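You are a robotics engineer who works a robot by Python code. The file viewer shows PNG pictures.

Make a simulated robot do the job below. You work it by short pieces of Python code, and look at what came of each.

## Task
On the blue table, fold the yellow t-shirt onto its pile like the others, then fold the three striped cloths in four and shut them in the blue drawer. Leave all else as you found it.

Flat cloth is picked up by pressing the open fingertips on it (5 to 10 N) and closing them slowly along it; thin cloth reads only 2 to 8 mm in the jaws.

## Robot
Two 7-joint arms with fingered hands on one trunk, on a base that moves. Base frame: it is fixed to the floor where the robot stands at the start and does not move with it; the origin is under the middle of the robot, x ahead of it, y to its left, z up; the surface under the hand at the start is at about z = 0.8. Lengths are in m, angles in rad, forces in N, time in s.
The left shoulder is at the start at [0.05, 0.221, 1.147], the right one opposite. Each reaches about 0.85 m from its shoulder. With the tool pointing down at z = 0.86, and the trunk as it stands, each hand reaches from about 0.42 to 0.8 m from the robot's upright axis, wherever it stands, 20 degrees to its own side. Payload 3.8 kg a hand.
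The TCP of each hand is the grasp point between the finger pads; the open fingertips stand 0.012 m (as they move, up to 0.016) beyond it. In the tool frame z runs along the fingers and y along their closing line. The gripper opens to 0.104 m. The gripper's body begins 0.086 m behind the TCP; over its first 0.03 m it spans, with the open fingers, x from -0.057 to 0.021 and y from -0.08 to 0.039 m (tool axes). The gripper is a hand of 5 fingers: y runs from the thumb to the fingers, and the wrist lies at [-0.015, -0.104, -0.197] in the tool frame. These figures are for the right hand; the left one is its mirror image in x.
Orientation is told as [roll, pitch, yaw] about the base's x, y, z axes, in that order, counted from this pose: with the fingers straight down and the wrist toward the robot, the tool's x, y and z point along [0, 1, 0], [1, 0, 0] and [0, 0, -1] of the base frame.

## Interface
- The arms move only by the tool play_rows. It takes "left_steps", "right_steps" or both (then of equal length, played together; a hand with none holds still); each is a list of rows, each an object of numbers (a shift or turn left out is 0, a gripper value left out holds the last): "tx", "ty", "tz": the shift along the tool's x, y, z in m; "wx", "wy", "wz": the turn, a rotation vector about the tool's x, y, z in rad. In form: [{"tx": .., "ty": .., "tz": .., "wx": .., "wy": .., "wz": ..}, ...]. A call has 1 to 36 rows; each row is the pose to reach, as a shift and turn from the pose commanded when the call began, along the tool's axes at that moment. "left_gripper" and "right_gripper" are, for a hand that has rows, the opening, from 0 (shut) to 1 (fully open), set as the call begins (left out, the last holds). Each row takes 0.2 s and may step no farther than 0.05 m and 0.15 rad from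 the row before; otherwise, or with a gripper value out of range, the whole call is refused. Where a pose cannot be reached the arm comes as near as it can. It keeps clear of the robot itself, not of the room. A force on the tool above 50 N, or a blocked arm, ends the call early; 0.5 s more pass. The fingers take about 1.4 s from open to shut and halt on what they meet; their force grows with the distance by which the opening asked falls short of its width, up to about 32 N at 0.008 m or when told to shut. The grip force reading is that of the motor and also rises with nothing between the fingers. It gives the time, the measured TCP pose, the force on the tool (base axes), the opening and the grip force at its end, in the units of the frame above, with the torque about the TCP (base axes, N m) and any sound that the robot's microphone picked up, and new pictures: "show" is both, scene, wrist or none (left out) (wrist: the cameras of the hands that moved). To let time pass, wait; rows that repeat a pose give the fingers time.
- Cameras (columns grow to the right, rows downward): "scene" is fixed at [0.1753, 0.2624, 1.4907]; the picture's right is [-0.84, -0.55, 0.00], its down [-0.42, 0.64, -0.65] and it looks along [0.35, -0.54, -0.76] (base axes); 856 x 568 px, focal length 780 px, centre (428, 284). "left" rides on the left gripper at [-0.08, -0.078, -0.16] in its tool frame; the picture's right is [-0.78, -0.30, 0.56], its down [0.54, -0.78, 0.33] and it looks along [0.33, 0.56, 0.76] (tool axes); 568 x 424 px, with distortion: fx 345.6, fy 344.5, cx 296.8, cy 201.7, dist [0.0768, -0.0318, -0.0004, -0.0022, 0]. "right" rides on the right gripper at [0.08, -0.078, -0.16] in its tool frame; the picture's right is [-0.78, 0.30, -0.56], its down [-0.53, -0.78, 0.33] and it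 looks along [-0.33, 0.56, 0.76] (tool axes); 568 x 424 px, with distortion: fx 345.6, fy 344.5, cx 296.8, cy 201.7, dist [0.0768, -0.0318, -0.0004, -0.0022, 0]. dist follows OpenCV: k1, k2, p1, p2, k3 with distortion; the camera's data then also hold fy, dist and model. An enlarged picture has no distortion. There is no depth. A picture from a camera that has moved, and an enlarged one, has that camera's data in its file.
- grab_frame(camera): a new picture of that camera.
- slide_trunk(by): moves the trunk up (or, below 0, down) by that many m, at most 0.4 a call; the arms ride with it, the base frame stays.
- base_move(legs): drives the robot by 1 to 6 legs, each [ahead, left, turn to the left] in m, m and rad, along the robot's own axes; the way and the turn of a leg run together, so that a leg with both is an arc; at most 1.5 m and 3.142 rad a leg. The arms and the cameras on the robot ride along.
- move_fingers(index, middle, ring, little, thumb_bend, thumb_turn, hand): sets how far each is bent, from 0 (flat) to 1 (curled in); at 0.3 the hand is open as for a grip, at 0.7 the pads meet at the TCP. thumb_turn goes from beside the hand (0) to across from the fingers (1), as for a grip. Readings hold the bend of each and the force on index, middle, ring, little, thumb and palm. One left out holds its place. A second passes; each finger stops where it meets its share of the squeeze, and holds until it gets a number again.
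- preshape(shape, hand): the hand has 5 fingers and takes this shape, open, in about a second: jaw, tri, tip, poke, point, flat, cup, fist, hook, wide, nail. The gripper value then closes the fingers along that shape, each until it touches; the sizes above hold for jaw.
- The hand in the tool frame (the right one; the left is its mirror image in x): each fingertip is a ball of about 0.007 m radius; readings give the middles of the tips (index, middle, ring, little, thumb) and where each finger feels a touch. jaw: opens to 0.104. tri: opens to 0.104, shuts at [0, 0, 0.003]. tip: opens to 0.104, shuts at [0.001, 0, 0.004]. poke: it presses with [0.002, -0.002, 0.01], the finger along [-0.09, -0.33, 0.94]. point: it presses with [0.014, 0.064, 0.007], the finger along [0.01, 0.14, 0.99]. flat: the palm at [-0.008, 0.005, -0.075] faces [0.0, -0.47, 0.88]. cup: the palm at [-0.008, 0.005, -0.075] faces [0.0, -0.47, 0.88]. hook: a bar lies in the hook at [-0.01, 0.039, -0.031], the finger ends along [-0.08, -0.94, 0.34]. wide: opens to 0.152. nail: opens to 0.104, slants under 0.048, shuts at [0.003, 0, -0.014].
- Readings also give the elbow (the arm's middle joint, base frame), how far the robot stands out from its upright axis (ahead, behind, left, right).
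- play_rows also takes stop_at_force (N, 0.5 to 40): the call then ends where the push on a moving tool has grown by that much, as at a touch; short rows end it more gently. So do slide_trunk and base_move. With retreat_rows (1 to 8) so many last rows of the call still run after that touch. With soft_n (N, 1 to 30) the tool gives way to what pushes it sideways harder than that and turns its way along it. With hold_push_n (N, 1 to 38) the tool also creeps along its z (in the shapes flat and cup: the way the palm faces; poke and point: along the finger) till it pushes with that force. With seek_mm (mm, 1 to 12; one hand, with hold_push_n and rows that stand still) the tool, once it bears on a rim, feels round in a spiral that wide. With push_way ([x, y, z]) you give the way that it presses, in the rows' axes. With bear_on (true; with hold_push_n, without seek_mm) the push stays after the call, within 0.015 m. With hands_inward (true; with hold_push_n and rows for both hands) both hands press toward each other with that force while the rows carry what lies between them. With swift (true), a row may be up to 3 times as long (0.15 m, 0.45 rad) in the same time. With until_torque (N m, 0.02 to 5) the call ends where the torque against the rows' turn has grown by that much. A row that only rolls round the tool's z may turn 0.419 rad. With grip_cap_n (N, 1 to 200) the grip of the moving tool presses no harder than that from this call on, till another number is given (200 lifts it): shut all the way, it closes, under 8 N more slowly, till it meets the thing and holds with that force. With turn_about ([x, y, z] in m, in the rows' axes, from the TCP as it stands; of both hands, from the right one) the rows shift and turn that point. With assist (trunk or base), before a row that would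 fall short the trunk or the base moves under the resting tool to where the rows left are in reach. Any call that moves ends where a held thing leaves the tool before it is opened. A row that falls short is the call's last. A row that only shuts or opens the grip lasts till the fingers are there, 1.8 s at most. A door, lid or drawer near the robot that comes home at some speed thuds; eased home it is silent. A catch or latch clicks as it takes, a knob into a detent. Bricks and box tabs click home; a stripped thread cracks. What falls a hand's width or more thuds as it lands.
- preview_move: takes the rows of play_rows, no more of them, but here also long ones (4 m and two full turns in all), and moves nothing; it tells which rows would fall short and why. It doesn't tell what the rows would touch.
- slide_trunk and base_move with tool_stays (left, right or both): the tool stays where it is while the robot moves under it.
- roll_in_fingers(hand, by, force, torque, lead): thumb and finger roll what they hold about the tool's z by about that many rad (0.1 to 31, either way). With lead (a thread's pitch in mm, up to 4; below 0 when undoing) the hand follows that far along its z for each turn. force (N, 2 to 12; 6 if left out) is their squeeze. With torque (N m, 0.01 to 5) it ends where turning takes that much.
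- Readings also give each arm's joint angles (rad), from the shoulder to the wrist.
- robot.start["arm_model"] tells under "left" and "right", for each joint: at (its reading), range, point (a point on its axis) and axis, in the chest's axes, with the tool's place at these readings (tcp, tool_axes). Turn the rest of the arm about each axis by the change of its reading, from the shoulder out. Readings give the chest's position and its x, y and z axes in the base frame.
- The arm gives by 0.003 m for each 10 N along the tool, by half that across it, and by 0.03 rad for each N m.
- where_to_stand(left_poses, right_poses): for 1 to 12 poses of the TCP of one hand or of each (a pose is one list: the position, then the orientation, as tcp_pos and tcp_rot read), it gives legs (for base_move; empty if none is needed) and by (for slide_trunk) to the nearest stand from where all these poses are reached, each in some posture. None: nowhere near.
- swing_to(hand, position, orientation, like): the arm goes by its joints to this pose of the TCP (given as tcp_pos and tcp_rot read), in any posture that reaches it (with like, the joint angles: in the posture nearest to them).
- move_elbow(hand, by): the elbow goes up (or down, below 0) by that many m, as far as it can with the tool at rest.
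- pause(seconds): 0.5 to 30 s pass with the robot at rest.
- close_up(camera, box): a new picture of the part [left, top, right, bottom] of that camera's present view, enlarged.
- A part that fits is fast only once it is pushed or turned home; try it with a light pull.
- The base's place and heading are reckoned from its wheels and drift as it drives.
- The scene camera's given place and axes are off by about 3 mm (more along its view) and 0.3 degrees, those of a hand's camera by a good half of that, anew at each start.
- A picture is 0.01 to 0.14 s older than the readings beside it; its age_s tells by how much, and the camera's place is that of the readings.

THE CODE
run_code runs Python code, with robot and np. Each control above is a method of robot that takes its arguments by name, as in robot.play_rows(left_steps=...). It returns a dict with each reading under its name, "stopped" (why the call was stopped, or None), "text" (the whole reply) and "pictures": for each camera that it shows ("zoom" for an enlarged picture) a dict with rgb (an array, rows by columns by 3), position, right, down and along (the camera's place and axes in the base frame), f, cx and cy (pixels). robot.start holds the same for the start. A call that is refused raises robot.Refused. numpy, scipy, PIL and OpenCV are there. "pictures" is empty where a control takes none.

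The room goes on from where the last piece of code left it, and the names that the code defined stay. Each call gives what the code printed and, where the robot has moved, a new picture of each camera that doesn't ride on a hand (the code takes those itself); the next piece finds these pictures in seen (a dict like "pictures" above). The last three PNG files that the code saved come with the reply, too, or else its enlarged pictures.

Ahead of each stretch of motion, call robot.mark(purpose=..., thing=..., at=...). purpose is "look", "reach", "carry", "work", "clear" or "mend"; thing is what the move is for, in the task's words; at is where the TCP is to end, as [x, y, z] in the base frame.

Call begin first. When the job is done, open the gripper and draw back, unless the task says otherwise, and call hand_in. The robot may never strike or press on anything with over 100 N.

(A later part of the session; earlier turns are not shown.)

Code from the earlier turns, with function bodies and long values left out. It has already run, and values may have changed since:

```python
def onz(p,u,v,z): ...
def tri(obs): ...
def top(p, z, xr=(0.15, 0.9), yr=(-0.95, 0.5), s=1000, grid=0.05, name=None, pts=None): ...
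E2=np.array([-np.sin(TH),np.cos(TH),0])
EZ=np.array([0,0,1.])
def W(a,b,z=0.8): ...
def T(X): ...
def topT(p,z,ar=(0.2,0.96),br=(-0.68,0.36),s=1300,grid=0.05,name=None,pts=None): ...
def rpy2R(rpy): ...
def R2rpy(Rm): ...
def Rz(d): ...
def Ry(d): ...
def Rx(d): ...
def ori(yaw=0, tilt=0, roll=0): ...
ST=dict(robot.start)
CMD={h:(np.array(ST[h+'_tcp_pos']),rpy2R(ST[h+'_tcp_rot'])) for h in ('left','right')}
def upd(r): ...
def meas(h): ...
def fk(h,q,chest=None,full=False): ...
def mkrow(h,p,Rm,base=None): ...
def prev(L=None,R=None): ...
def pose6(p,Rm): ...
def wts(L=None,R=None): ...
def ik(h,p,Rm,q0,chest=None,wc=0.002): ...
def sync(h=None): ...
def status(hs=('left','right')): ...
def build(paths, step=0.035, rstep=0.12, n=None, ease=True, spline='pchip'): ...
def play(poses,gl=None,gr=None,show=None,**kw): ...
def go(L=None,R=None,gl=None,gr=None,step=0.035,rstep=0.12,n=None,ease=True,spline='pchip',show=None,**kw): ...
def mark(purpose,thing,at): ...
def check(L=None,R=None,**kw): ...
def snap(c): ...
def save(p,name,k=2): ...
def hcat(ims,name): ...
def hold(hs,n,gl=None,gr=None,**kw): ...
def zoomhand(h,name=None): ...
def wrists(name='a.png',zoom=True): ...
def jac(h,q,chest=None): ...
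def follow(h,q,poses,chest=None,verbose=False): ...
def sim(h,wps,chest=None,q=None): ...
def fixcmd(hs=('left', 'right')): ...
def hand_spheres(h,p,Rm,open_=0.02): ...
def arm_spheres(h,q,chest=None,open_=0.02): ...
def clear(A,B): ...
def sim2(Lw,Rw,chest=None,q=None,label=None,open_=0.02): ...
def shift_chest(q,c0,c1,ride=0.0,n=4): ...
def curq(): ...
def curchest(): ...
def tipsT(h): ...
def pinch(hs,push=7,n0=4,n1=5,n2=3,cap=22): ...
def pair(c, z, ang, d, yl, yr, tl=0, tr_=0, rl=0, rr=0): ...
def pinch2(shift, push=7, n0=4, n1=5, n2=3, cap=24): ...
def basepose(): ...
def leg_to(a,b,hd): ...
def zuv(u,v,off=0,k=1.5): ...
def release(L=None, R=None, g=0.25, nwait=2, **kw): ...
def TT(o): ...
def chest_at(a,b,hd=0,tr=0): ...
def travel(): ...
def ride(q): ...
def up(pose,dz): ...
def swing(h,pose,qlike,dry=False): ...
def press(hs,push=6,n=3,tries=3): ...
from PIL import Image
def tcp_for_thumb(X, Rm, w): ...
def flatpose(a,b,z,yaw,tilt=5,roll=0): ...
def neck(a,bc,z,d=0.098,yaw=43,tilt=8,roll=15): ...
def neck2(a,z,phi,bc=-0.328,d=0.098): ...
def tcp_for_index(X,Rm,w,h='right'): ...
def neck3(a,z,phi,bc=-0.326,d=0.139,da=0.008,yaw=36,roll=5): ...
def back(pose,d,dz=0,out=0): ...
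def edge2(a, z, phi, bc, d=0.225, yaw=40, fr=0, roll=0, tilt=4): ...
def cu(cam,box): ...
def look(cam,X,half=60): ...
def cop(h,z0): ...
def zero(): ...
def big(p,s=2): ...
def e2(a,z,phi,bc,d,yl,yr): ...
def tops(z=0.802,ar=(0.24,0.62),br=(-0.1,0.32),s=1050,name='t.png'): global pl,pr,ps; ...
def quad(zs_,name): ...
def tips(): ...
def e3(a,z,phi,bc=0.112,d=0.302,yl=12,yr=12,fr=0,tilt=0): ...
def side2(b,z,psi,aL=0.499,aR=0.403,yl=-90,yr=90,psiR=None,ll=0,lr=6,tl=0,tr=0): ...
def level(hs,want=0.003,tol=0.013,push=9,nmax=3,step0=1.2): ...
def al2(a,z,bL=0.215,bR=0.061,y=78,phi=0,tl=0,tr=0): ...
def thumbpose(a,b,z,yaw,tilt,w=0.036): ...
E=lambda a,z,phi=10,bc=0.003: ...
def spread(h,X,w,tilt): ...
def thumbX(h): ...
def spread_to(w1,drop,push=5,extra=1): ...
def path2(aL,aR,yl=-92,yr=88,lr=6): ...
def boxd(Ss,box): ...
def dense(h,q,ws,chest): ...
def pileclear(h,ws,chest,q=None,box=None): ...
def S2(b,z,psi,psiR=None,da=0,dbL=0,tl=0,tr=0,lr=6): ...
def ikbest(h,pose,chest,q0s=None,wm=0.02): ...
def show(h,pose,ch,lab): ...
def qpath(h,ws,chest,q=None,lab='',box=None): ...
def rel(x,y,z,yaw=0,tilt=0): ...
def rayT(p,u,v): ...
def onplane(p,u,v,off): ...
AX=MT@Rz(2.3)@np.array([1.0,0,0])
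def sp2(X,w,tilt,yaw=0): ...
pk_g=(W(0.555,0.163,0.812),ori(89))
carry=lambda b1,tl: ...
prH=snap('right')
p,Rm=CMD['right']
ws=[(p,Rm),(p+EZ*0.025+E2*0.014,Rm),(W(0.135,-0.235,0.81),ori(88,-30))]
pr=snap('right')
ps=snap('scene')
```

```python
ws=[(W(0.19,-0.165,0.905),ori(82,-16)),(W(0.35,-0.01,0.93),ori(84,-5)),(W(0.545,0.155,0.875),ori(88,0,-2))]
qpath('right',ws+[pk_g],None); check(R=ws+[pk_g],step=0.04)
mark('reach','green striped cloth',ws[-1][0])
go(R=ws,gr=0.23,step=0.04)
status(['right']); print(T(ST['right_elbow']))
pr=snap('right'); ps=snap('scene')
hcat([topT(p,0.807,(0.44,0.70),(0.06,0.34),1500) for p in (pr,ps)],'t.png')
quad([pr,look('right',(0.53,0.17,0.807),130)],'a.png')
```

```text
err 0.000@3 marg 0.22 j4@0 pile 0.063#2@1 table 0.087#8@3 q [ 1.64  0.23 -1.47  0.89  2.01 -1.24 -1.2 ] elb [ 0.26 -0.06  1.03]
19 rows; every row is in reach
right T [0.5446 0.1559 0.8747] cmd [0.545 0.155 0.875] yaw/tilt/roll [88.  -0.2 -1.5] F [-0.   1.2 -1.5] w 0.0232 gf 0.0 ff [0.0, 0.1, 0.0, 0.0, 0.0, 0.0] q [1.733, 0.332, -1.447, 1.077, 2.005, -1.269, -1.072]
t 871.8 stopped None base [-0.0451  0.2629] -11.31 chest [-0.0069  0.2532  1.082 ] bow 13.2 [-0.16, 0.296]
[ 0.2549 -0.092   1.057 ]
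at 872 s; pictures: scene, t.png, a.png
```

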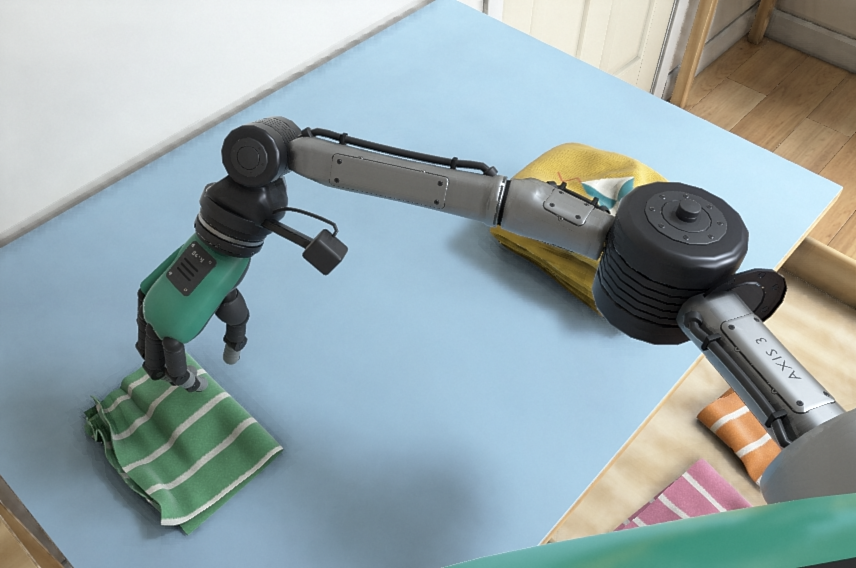

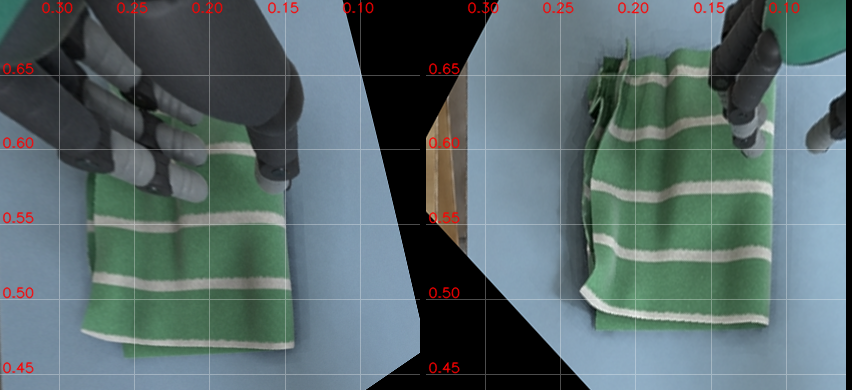

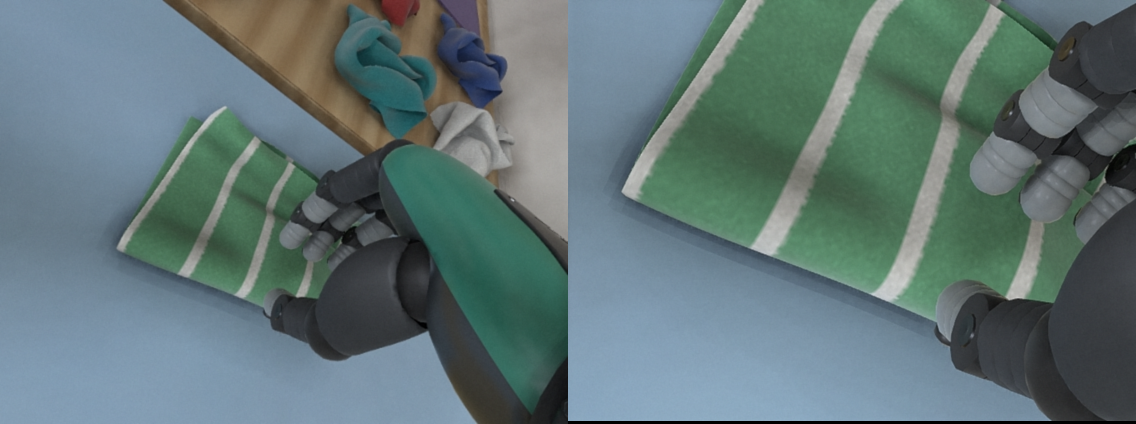

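```python
w=(W(0.557,0.160,0.819),ori(92,2.8,-3))
mark('reach','green striped cloth',w[0])
go(R=[w],step=0.022)
Z0=zero(); hs=['right']
hold(hs,5,hold_push_n=9)
print(level(hs,want=0.0,tol=0.013,step0=1.1))
status(hs)
quad([snap('right'),zoomhand('right')],'a.png')
```

```text
right Fz 11.5 cop x,y 0.0003 -0.0111 touch [None, None, None, None, [0.0033, -0.0235, 0.0119]] tips [[0.0065, 0.0177, 0.0039], [-0.0116, 0.0187, 0.0044], [0.0006, -0.0206, 0.0027]]
{'right': np.float64(-0.011098231430832836)}
right T [0.5577 0.1604 0.8113] cmd [0.5577 0.1604 0.8113] yaw/tilt/roll [92.1  2.8 -2.9] F [ 0.3 -1.1 10. ] w 0.0232 gf 0.0 ff [0.0, 0.0, 0.0, 0.0, 7.6, 0.0] q [1.602, 0.25, -1.408, 0.904, 1.995, -1.248, -1.293]
t 874.3 stopped None base [-0.0451  0.2629] -11.31 chest [-0.0079  0.2531  1.082 ] bow 13.2 [-0.16, 0.296]
at 874 s; pictures: scene, a.png
```

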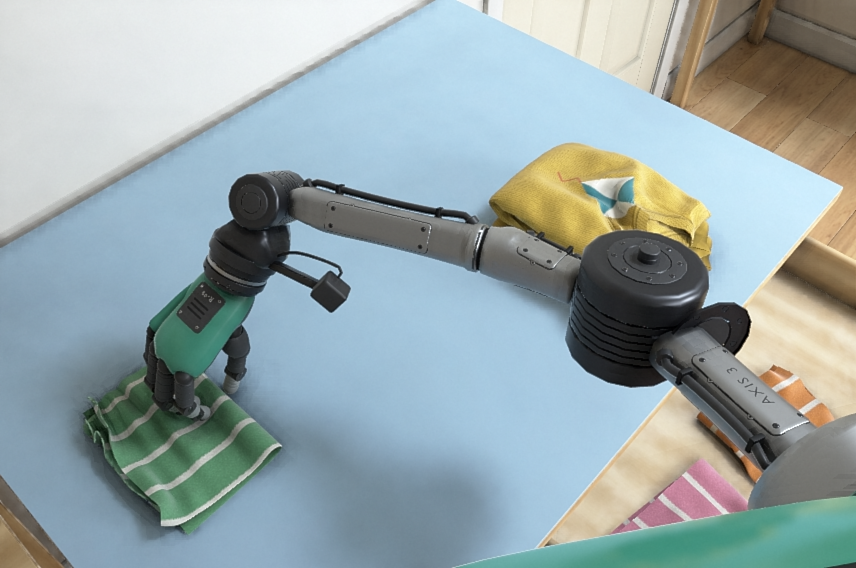

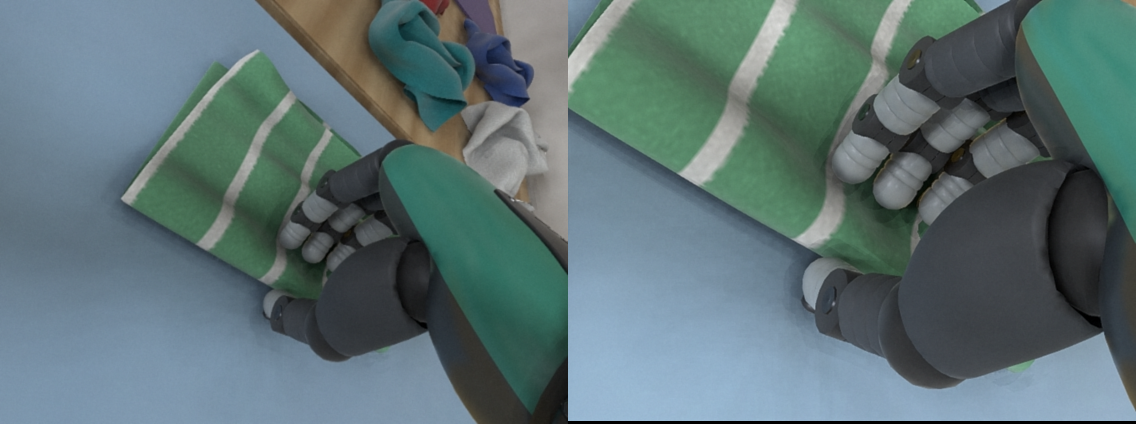

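```python
mark('carry','green striped cloth',W(0.125,-0.395,0.725))
pinch2({'right':-0.003},push=9,n0=0,n1=4,cap=22)
tips()
z1=snap('right')
if ST['right_fingertips'][4][1]<-0.005:
    ws=[(W(0.553,0.162,0.87),ori(92,1,-2)),(W(0.525,0.15,0.935),ori(91,-2,-1)),(W(0.44,0.08,0.955),ori(88,-8))]
    go(R=ws,step=0.024)
    status(['right']); tips()
quad([z1,snap('right'),look('scene',(0.44,0.05,0.89),130)],'a.png')
```

```text
widths [0.0011]
right T [0.5576 0.1579 0.812 ] cmd [0.5576 0.1579 0.812 ] yaw/tilt/roll [92.3  3.  -2.8] F [0.7 0.8 7.6] w 0.0 gf 22.1 ff [0.0, 0.0, 0.1, 0.1, 0.0, 0.0] q [1.6, 0.255, -1.403, 0.904, 1.998, -1.255, -1.3]
t 877.0 stopped None base [-0.0451  0.2629] -11.31 chest [-0.0078  0.2534  1.0818] bow 13.2 [-0.16, 0.296]
left [[-0.006, 0.018, 0.0034], [0.0114, 0.0185, 0.0044], [0.0003, -0.018, 0.0028]]
right [[0.0045, 0.0073, 0.0041], [-0.0105, 0.0076, 0.0039], [-0.0009, -0.0073, 0.0033]]
right T [0.441  0.0809 0.9556] cmd [0.44  0.08  0.955] yaw/tilt/roll [87.9 -8.2  0.3] F [-0.1  0.8 -2.7] w 0.0 gf 22.2 ff [0.0, 0.0, 0.1, 0.0, 0.0, 0.0] q [1.843, 0.702, -1.372, 1.599, 1.977, -1.45, -0.803]
t 880.0 stopped None base [-0.0451  0.2629] -11.31 chest [-0.0073  0.2533  1.084 ] bow 13.1 [-0.16, 0.296]
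left [[-0.006, 0.018, 0.0034], [0.0114, 0.0185, 0.0044], [0.0003, -0.018, 0.0028]]
right [[0.0077, 0.007, 0.0041], [-0.0125, 0.0084, 0.0045], [-0.0001, -0.0079, 0.0032]]
at 881 s; pictures: scene, a.png
```

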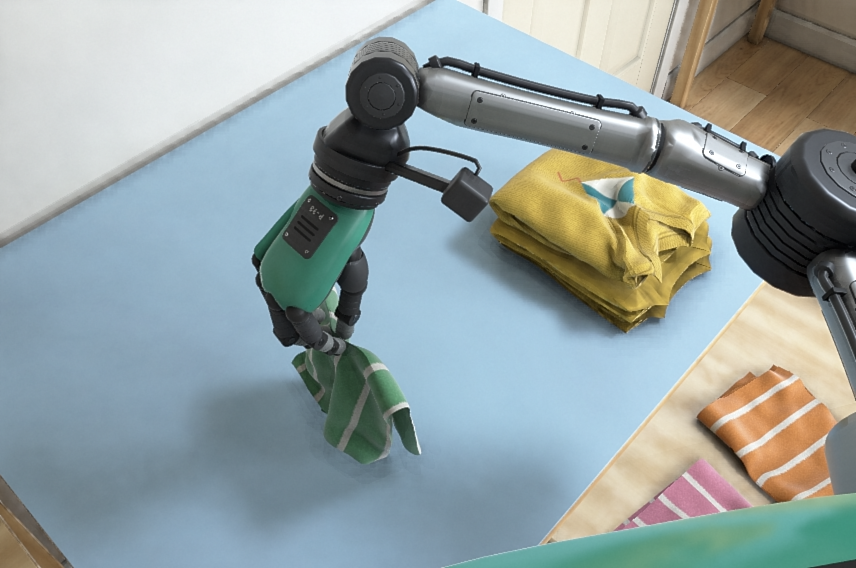

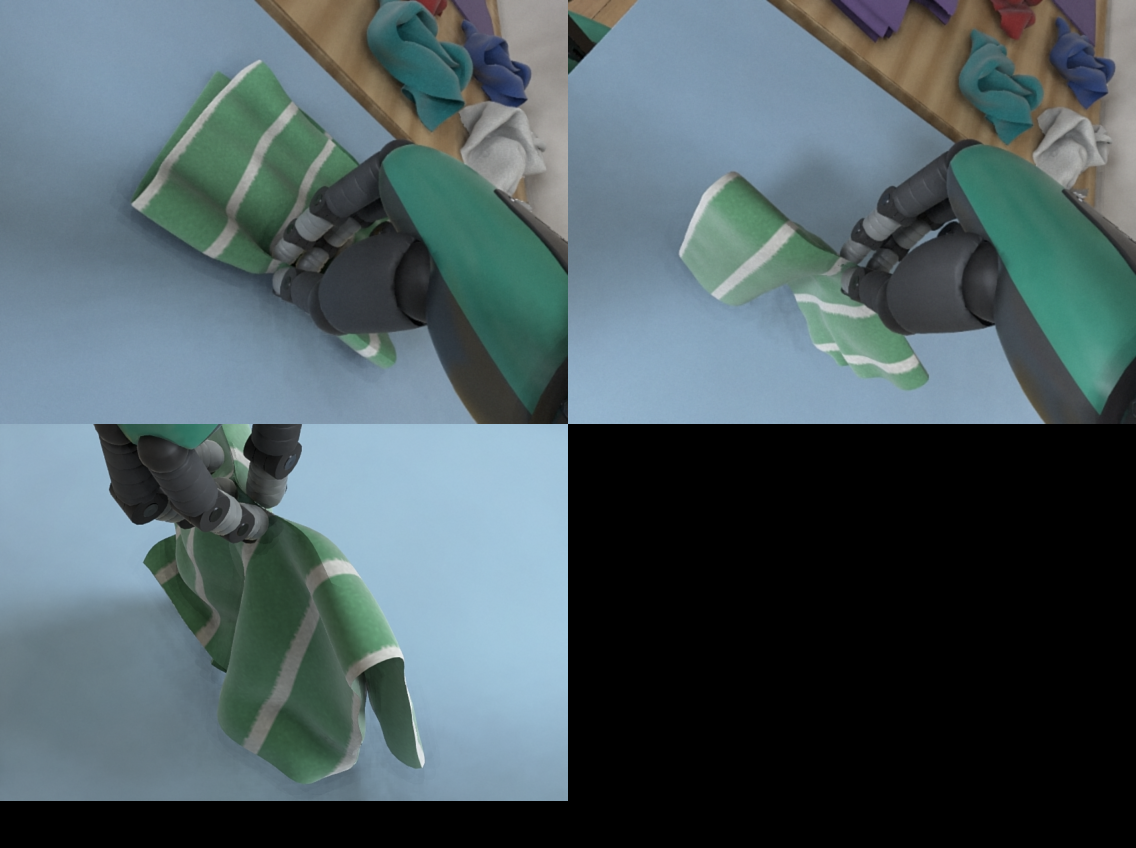

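```python
ws=[(W(0.31,-0.035,0.965),ori(84,-12)),(W(0.175,-0.14,0.955),ori(82,-18)),(W(0.125,-0.31,0.935),ori(85,-28)),(W(0.118,-0.49,0.925),ori(87,-40)),(W(0.118,-0.578,0.905),ori(88,-46)),(W(0.118,-0.582,0.855),ori(88,-48)),(W(0.119,-0.53,0.822),ori(89,-50)),(W(0.121,-0.468,0.787),ori(90,-50)),(W(0.123,-0.425,0.752),ori(90,-47))]
qpath('right',ws+[(W(0.125,-0.395,0.73),ori(90,-40))],None); check(R=ws+[(W(0.125,-0.395,0.73),ori(90,-40))],step=0.035)
```

```text
err 0.000@6 marg 0.19 j6@2 pile 0.089#10@9 table 0.059#8@9 q [ 1.55  1.92 -1.77  1.83  1.49 -1.12 -1.83] elb [-0.14 -0.24  1.09]
33 rows; every row is in reach
at 885 s; pictures: scene
```

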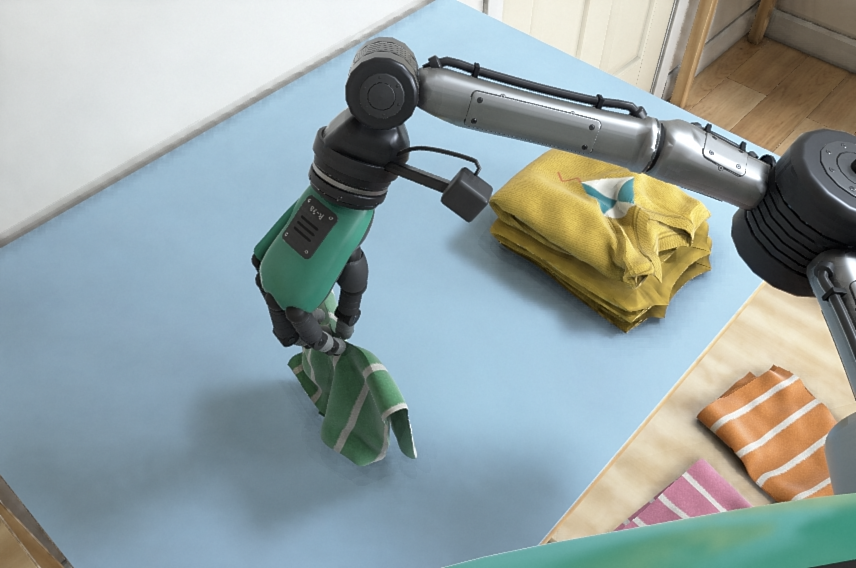

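```python
go(R=ws,step=0.031,rstep=0.1)
status(['right']); tips()
pr=snap('right'); ps=snap('scene')
hcat([topT(p,0.712,(-0.02,0.26),(-0.58,-0.22),1500) for p in (pr,ps)],'t.png')
quad([pr,zoomhand('right')],'a.png')
```

```text
right T [ 0.1212 -0.4244  0.7569] cmd [ 0.123 -0.425  0.752] yaw/tilt/roll [ 89.9 -47.3   0.3] F [-1.2  0.1 -2.3] w 0.0 gf 22.0 ff [0.0, 0.1, 0.0, 0.2, 0.0, 0.0] q [1.529, 1.955, -1.693, 1.854, 1.375, -1.14, -1.792]
t 896.2 stopped None base [-0.0451  0.2629] -11.31 chest [-0.0067  0.2531  1.0819] bow 13.2 [-0.16, 0.296]
left [[-0.006, 0.018, 0.0034], [0.0114, 0.0185, 0.0044], [0.0003, -0.018, 0.0028]]
right [[0.0077, 0.007, 0.0041], [-0.0125, 0.0084, 0.0045], [0.0001, -0.0067, 0.0033]]
at 896 s; pictures: scene, t.png, a.png
```

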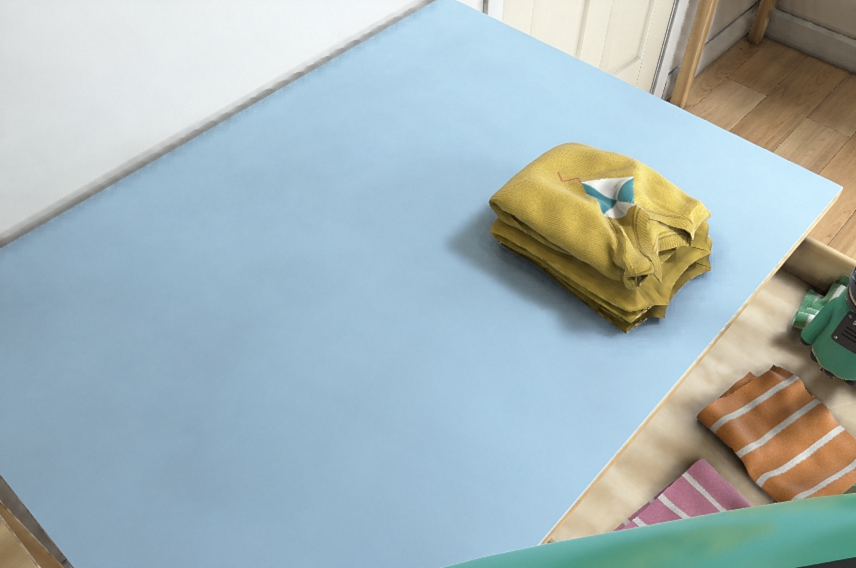

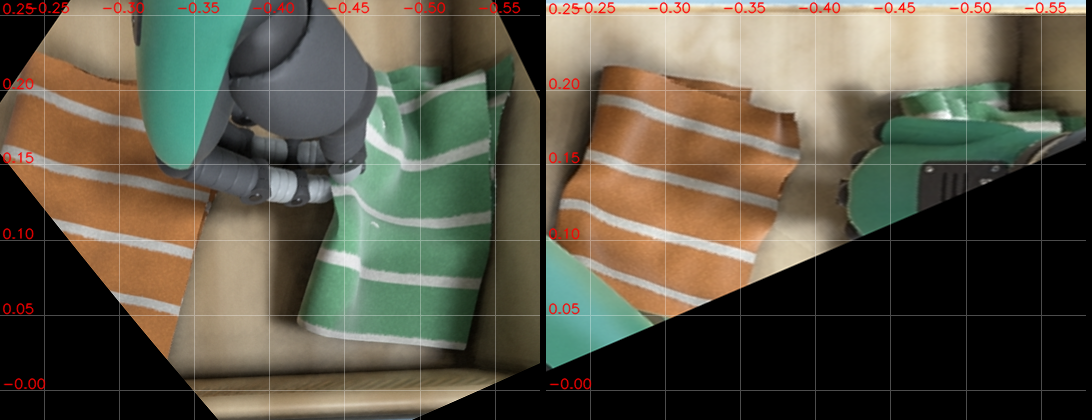

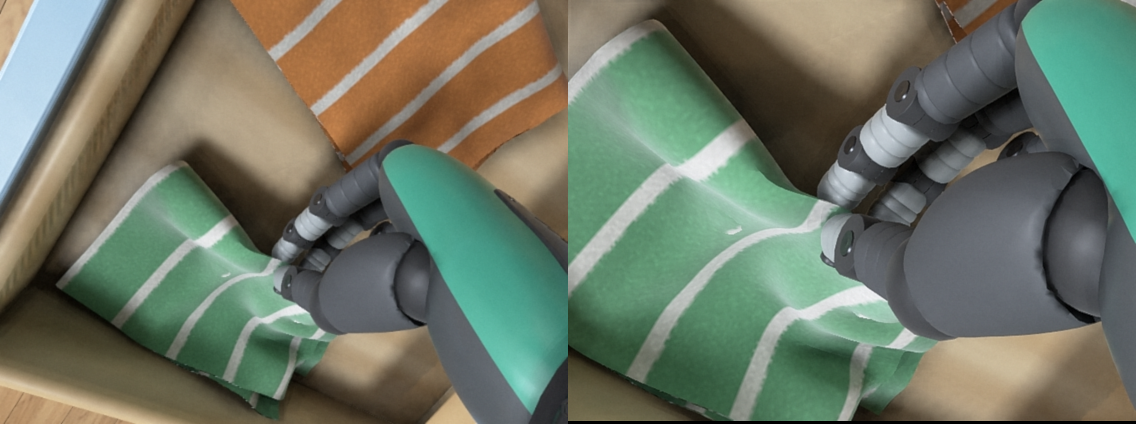

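```python
go(R=[(W(0.124,-0.402,0.735),ori(90,-43)),(W(0.125,-0.388,0.725),ori(90,-38))],step=0.016)
p,Rm=CMD['right']
ws=[(p,Rm),(p+EZ*0.027+E2*0.012,Rm),(W(0.125,-0.385,0.82),ori(84,-30))]
mark('clear','green striped cloth',ws[-1][0])
release(R=ws,g=0.22,nwait=3,step=0.022)
status(['right'])
pr=snap('right'); ps=snap('scene')
hcat([topT(p,0.712,(-0.02,0.26),(-0.58,-0.18),1500) for p in (pr,ps)],'t.png')
quad([pr,look('right',(0.12,-0.45,0.72),140)],'a.png')
```

```text
right T [ 0.1243 -0.3837  0.8251] cmd [ 0.125 -0.385  0.82 ] yaw/tilt/roll [ 84.  -30.1  -0. ] F [-0.9  0.1 -2.6] w 0.0239 gf 0.1 ff [0.0, 0.1, 0.0, 0.1, 0.0, 0.1] q [1.618, 1.977, -1.525, 1.794, 1.73, -1.468, -1.857]
t 900.8 stopped None base [-0.0451  0.2629] -11.31 chest [-0.0072  0.2533  1.0831] bow 13.1 [-0.16, 0.296]
at 901 s; pictures: scene, t.png, a.png
```

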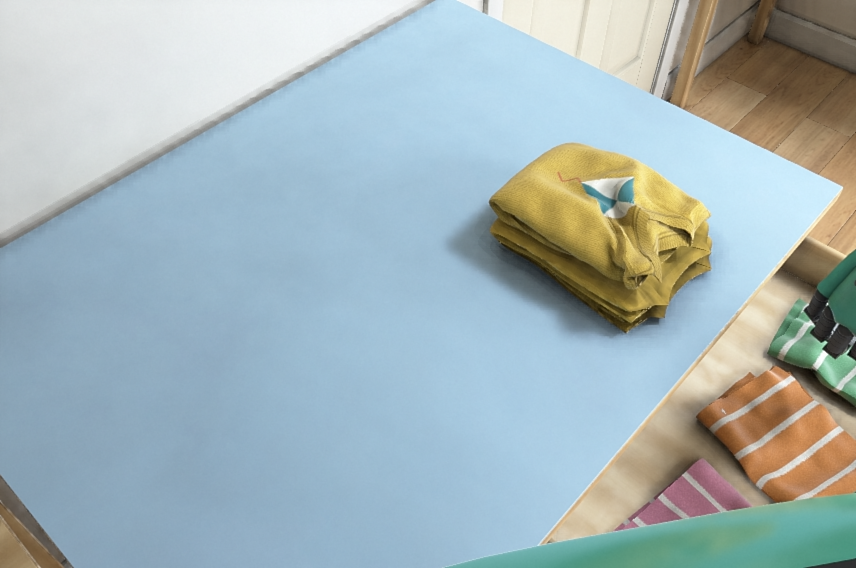

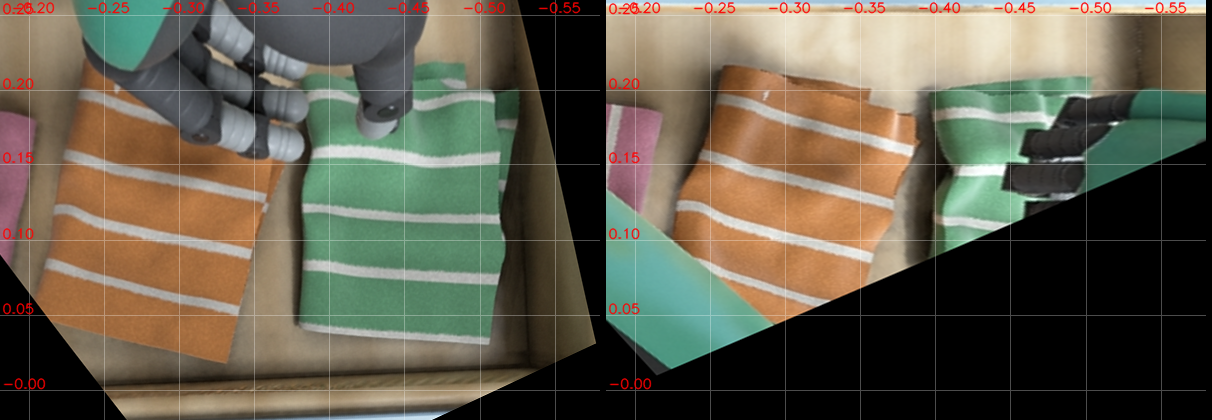

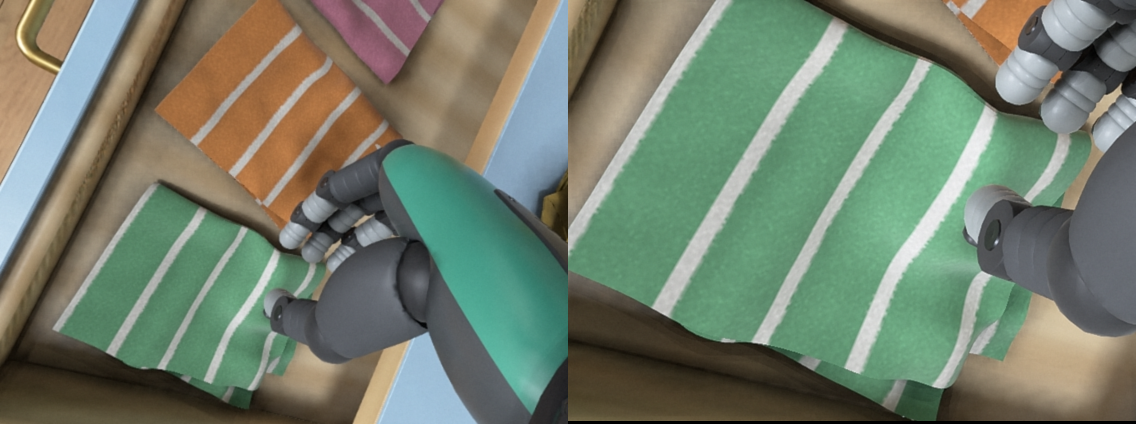

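```python
print('bar',T(onz(pr,25,45,0.727)),T(onz(pr,45,2,0.727)),'post',T(onz(pr,58,66,0.729)))
for yaw,tl in ((3,44),(3,32),(20,35),(35,30),(-20,40)):
    RH2=ori(yaw,tl); g_=W(-0.058,-0.268,0.722)
    ws=[(W(0.07,-0.32,0.86),ori(55,-8)),(W(-0.05,-0.28,0.85),ori((yaw+30)/2+5,tl*0.6)),(g_-RH2[:,2]*0.05+EZ*0.01,RH2),(g_,RH2),(g_+AX*0.27,RH2)]
    print(yaw,tl); qpath('right',ws,None); check(R=ws,step=0.045,rstep=0.14)
```

```text
bar [-0.0596 -0.336   0.727 ] [-0.0616 -0.3063  0.727 ] post [-0.0397 -0.3379  0.729 ]
3 44
 err 0.274@4 marg 0.02 j2@1 pile -0.016#1@4 table 0.026#8@4 q [ 2.71  2.54 -2.42  1.64  2.28 -0.79 -1.56] elb [-0.17 -0.12  0.88]
24 rows; right hand would fall short: row 10, 11, 12, 13, 14, 15, 16, 17, 18, 19, 20, 21, 22 (row 10: joint 2, 5 at its end (1 is at the shoulder); short by 0.012 m and 0.07 rad; another posture of the arm reaches the last pose; with assist the robot looks for a place from which the rows are in reach)
3 32
 err 0.255@4 marg 0.01 j5@4 pile 0.028#1@4 table 0.068#8@4 q [ 2.08  2.37 -2.41  1.96  2.85 -0.42 -1.95] elb [-0.23 -0.15  1.  ]
24 rows; right hand would fall short: row 10, 11, 12, 13, 14, 15, 16, 17, 18, 19, 20, 21 (row 10: joint 2, 5 at its end (1 is at the shoulder); short by 0.018 m and 0.087 rad; another posture of the arm reaches the last pose; with assist the robot looks for a place from which the rows are in reach)
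20 35
 err 0.224@4 marg 0.00 j6@2 pile 0.022#1@4 table 0.062#8@4 q [ 2.33  2.37 -2.44  1.73  2.56 -0.87 -1.8 ] elb [-0.21 -0.15  0.96]
23 rows; right hand would fall short: row 11, 12, 13, 14, 15, 16 (row 11: joint 2, 5 at its end (1 is at the shoulder); short by 0.022 m and 0.122 rad; another posture of the arm reaches the last pose; with assist the robot looks for a place from which the rows are in reach)
35 30
 err 0.037@1 marg 0.03 j2@1 pile 0.016#1@4 table 0.042#8@4 q [ 2.25  2.1  -2.46  1.6   2.67 -1.03 -1.89] elb [-0.17 -0.21  1.  ]
22 rows; every row is in reach
-20 40
 err 0.374@4 marg 0.14 j2@1 pile 0.104#4@0 table 0.151#8@0 q [ 2.52  2.42 -1.65  1.12  2.22 -1.28 -1.35] elb [-0.2  -0.15  0.94]
27 rows; right hand would fall short: row 10, 11, 12, 13, 14, 15, 16, 17, 18, 19, 20, 21, 22, 23, 24, 25, 26, 27 (row 10: joint 2 at its end (1 is at the shoulder); short by 0.015 m and 0.105 rad; another posture of the arm reaches the last pose; with assist the robot looks for a place from which the rows are in reach)
at 901 s; pictures: scene
```

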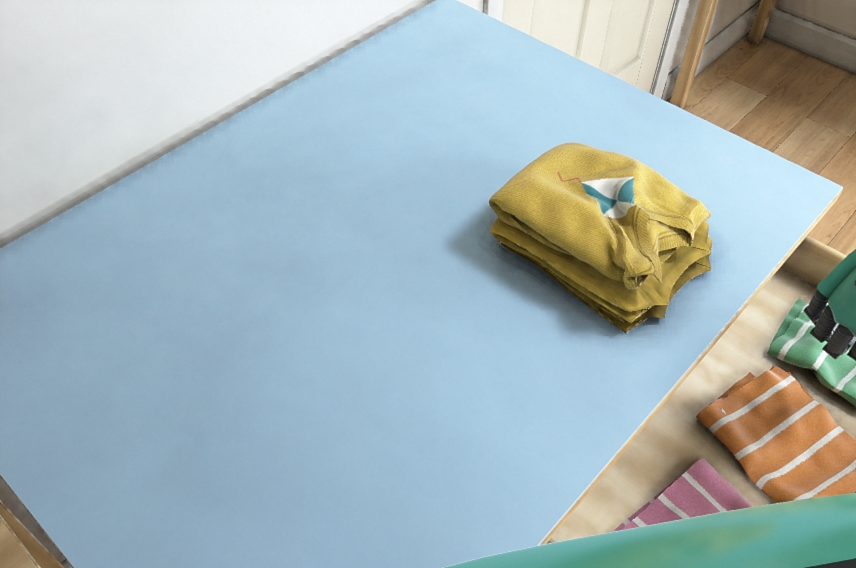

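```python
mark('reach','blue drawer',CMD['right'][0])
upd(robot.base_move(legs=[leg_to(-0.16,0.272,-35)],tool_stays='right')); sync()
status(); print(T(ST['right_elbow']))
ws=[(W(0.135,-0.24,0.825),ori(88,-14)),(W(0.15,-0.12,0.80),ori(90,0))]
qpath('right',ws,None); check(R=ws)
```

```text
left T [0.4469 0.3615 1.0196] cmd [0.4469 0.3615 1.0196] yaw/tilt/roll [-26.4   5.    0. ] F [-0.6 -0.8  0.7] w 0.022 gf 0.0 ff [0.2, 0.0, 0.0, 0.0, 0.0, 0.1] q [0.452, 1.035, 0.546, 2.171, 1.072, -1.831, 0.363]
right T [ 0.124  -0.3825  0.8243] cmd [ 0.124  -0.3825  0.8243] yaw/tilt/roll [ 84.1 -30.1   0.3] F [-0.2  0.7 -2. ] w 0.0239 gf 0.0 ff [0.0, 0.0, 0.0, 0.1, 0.1, 0.0] q [1.677, 0.843, -1.445, 1.119, 1.597, -1.599, -1.799]
t 904.9 stopped None base [-0.155   0.2678] -34.85 chest [-0.1287  0.2496  1.0832] bow 13.1 [-0.16, 0.296]
[-0.1594 -0.2397  1.052 ]
 err 0.000@0 marg 0.39 j6@0 pile 0.084#8@1 table 0.092#8@1 q [ 1.47  0.83 -1.35  1.58  2.   -1.48 -1.49] elb [-0.16 -0.23  1.01]
10 rows; every row is in reach
at 905 s; pictures: scene
```

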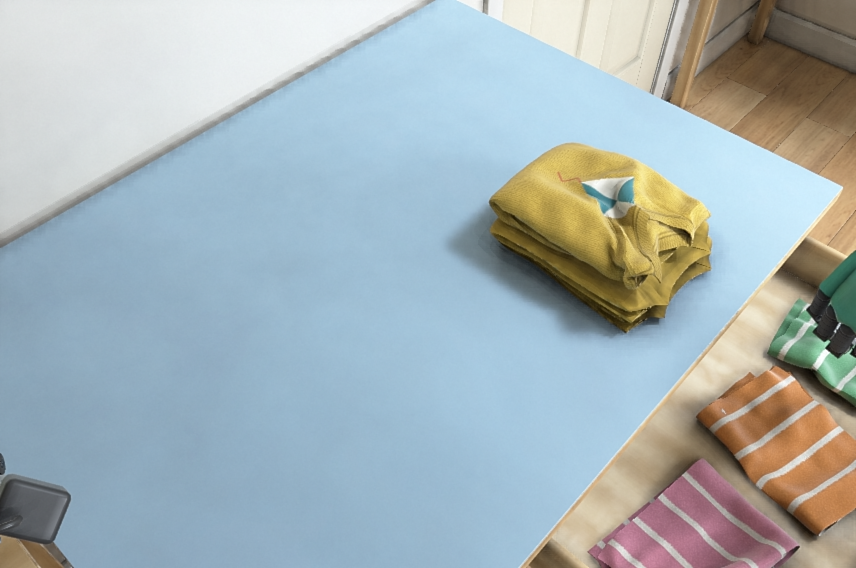

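```python
mark('mend','pink striped cloth',ws[-1][0])
go(R=ws,gr=0.27,step=0.035)
status(['right'])
prM=snap('right'); ps=snap('scene')
hcat([topT(p,0.712,(0.0,0.24),(-0.23,0.04),1900) for p in (prM,prH)],'t.png')
zM=look('right',(0.11,-0.06,0.72),100); Image.fromarray(zM['rgb']).resize((1136,848),Image.LANCZOS).save('z.png')
Image.fromarray(prM['rgb']).save('a.png')
```

```text
right T [ 0.1498 -0.1192  0.7999] cmd [ 0.15 -0.12  0.8 ] yaw/tilt/roll [90.3  0.1  0. ] F [ 1.4  0.4 -2. ] w 0.0281 gf 0.1 ff [0.0, 0.0, 0.1, 0.1, 0.1, 0.0] q [1.47, 0.833, -1.347, 1.581, 1.997, -1.484, -1.492]
t 907.3 stopped None base [-0.1549  0.2677] -34.85 chest [-0.1287  0.2499  1.0836] bow 13.1 [-0.16, 0.296]
at 907 s; pictures: scene, t.png, z.png, a.png
```

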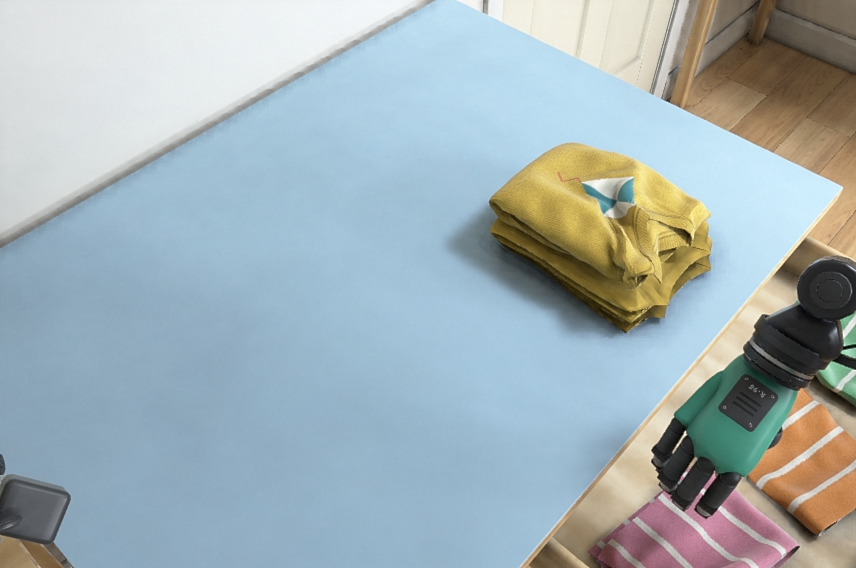

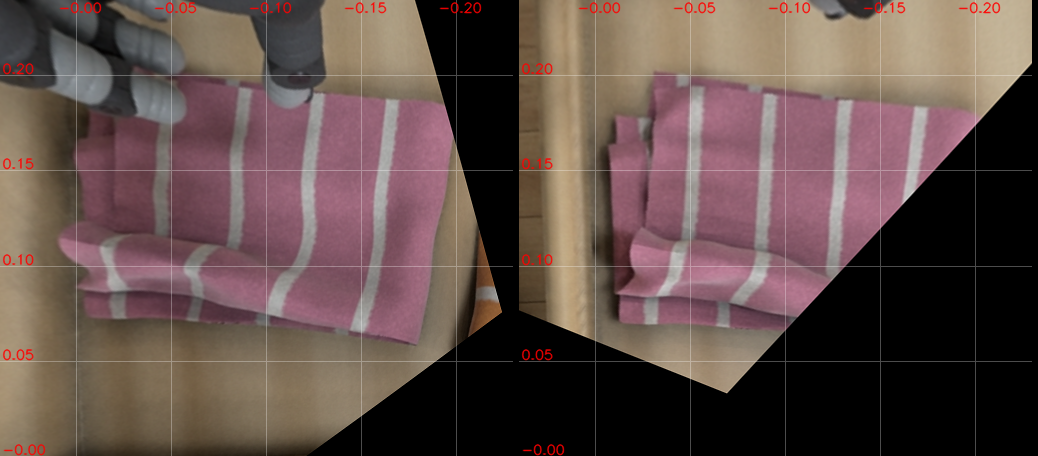

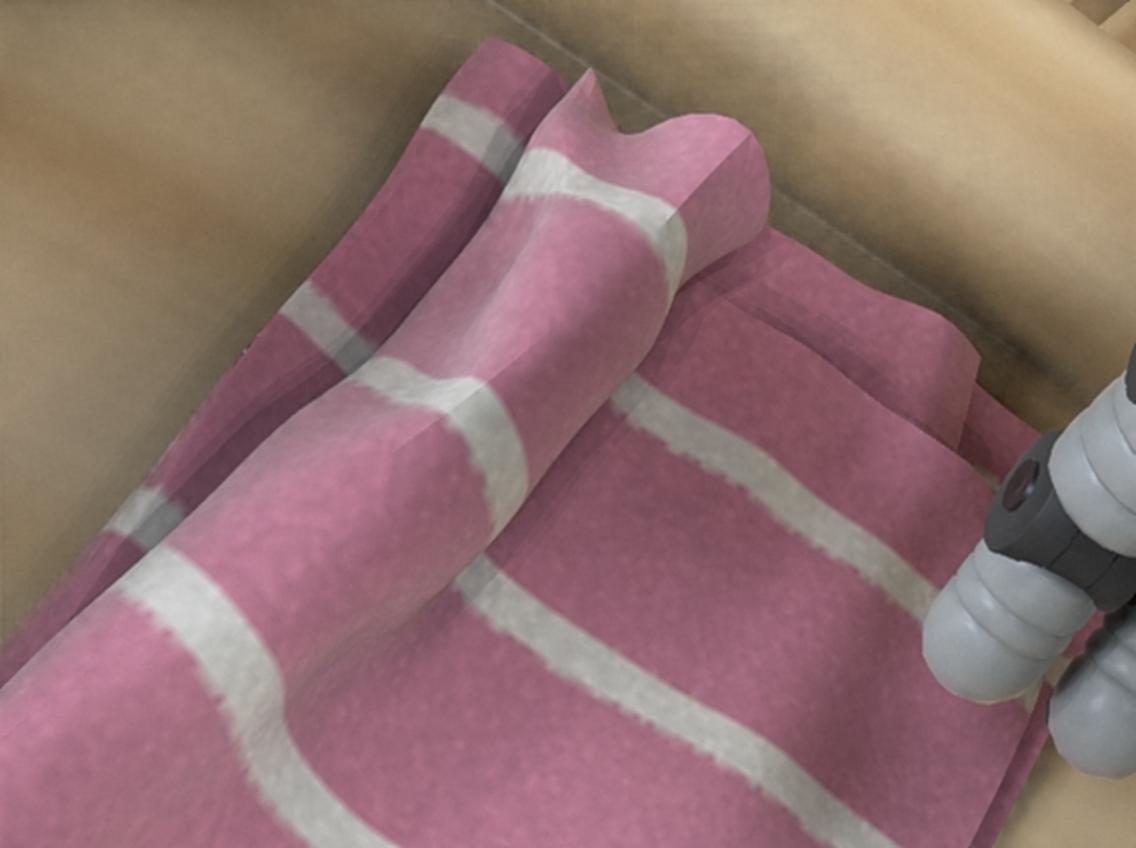

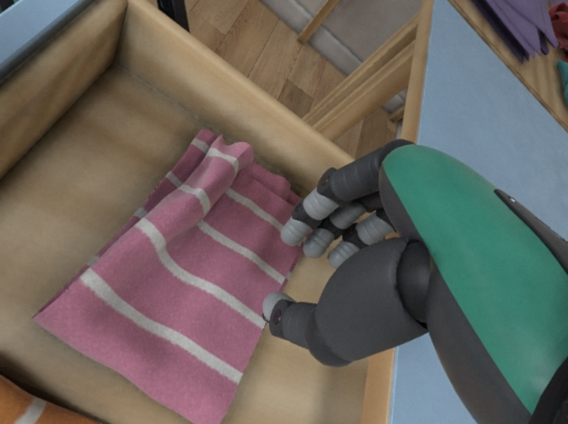

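```python
Rb=ori(90,0)
ws=[(W(0.15,-0.068,0.765),Rb),(W(0.142,-0.062,0.738),Rb),(W(0.105,-0.062,0.735),Rb),(W(0.072,-0.063,0.729),Rb),(W(0.048,-0.064,0.725),Rb),(W(0.052,-0.075,0.76),Rb),(W(0.085,-0.11,0.80),ori(86,0))]
qpath('right',ws,None); check(R=ws,step=0.02)
go(R=ws,step=0.017)
status(['right'])
prN=snap('right'); ps=snap('scene')
hcat([topT(p,0.712,(0.0,0.24),(-0.23,0.04),1900) for p in (prN,ps)],'t.png')
quad([prN,look('right',(0.10,-0.06,0.72),110)],'a.png')
```

```text
err 0.000@0 marg 0.51 j4@5 pile 0.072#10@1 table 0.05#8@1 q [ 1.42  1.08 -1.34  1.87  2.01 -1.39 -1.41] elb [-0.23 -0.24  1.02]
16 rows; every row is in reach
right T [ 0.085  -0.1095  0.8002] cmd [ 0.085 -0.11   0.8  ] yaw/tilt/roll [86.  -0.2  0.1] F [ 1.3  0.7 -2. ] w 0.0281 gf 0.1 ff [0.0, 0.0, 0.0, 0.1, 0.0, 0.0] q [1.407, 1.073, -1.33, 1.869, 1.998, -1.391, -1.403]
t 911.6 stopped None base [-0.1549  0.2677] -34.85 chest [-0.129   0.2501  1.0843] bow 13.0 [-0.16, 0.296]
at 912 s; pictures: scene, t.png, a.png
```

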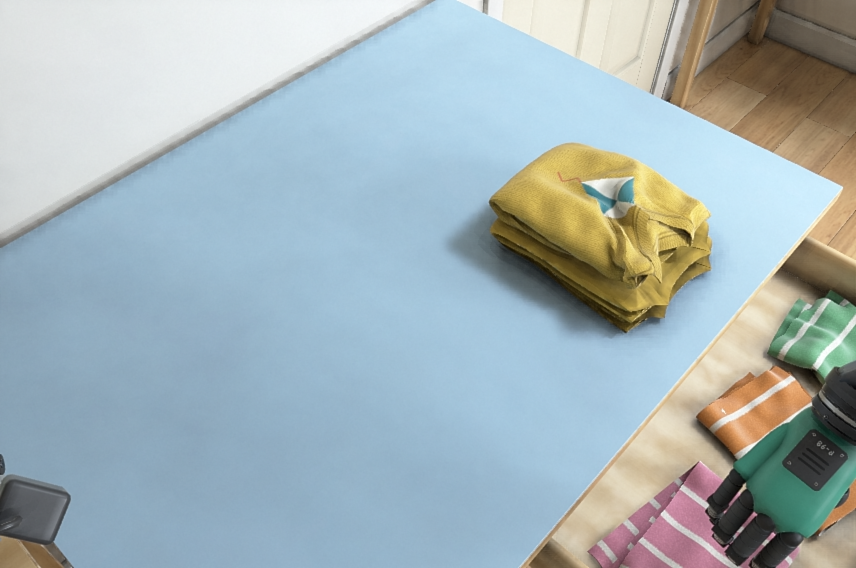

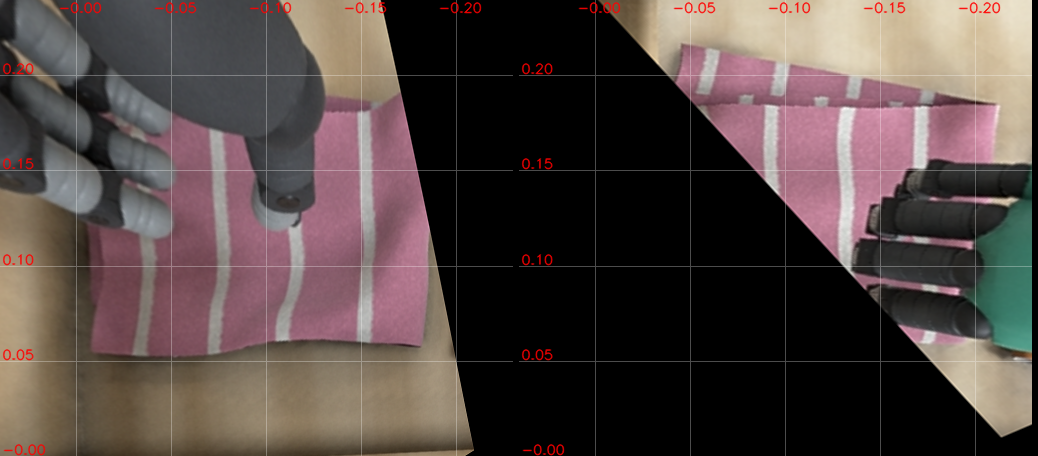

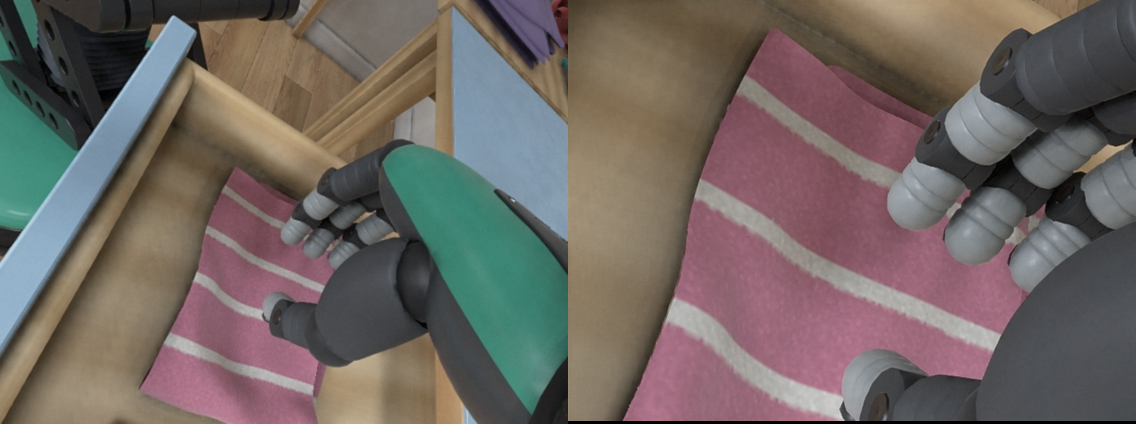

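```python
RH=ori(2.6,44); pg=W(-0.0595,-0.266,0.7217)
ws=[(W(0.11,-0.16,0.83),ori(45,22)),(W(0.085,-0.215,0.835),ori(8,42)),(W(-0.065,-0.262,0.825),ori(3,44)),(pg-RH[:,2]*0.05+EZ*0.004,RH)]
tail=[(pg,RH),(pg+AX*0.27,RH)]
qpath('right',ws+tail,None); check(R=ws+tail,step=0.045,rstep=0.14)
D,seg=dense('right',ST['right_joint angles'],ws+tail,None); o=follow('right',ST['right_joint angles'],D,None)
for x,s_ in list(zip(o,seg))[::2]: print(s_,x[0].round(2),round(x[1],3),x[2].round(2),x[3].round(2))
```

```text
err 0.000@1 marg 0.13 j5@1 pile 0.034#1@5 table 0.084#8@5 q [ 0.37  0.82 -0.42  1.54  2.44 -0.38 -1.69] elb [-0.29 -0.15  0.87]
29 rows; every row is in reach
0 [ 1.37  1.15 -1.29  1.85  2.09 -1.29 -1.38] 0.0 [-0.26 -0.24  1.02] [ 0.07 -0.24  0.99]
0 [ 1.27  1.29 -1.24  1.85  2.29 -1.04 -1.35] 0.0 [-0.3  -0.23  1.03] [ 0.02 -0.28  0.98]
1 [ 1.1   1.51 -1.21  1.95  2.65 -0.67 -1.53] 0.0 [-0.35 -0.22  1.05] [-0.05 -0.29  0.96]
1 [-0.56  1.18  0.43  2.1   2.66 -0.39 -1.61] 0.0 [-0.42 -0.15  0.99] [-0.12 -0.26  0.91]
2 [-0.83  0.89  0.75  2.07  2.62 -0.68 -1.65] 0.0 [-0.47 -0.07  0.97] [-0.22 -0.28  0.9 ]
3 [-0.79  0.74  0.69  1.83  2.64 -0.93 -1.85] 0.0 [-0.48 -0.04  0.95] [-0.31 -0.29  0.83]
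5 [-0.52  0.82  0.38  1.77  2.62 -0.76 -1.9 ] 0.0 [-0.44 -0.07  0.92] [-0.23 -0.29  0.79]
5 [-0.21  0.89  0.07  1.74  2.58 -0.56 -1.84] 0.0 [-0.39 -0.11  0.9 ] [-0.14 -0.29  0.79]
5 [ 0.18  0.87 -0.27  1.63  2.49 -0.42 -1.74] 0.0 [-0.33 -0.14  0.88] [-0.05 -0.28  0.79]
at 912 s; pictures: scene
```

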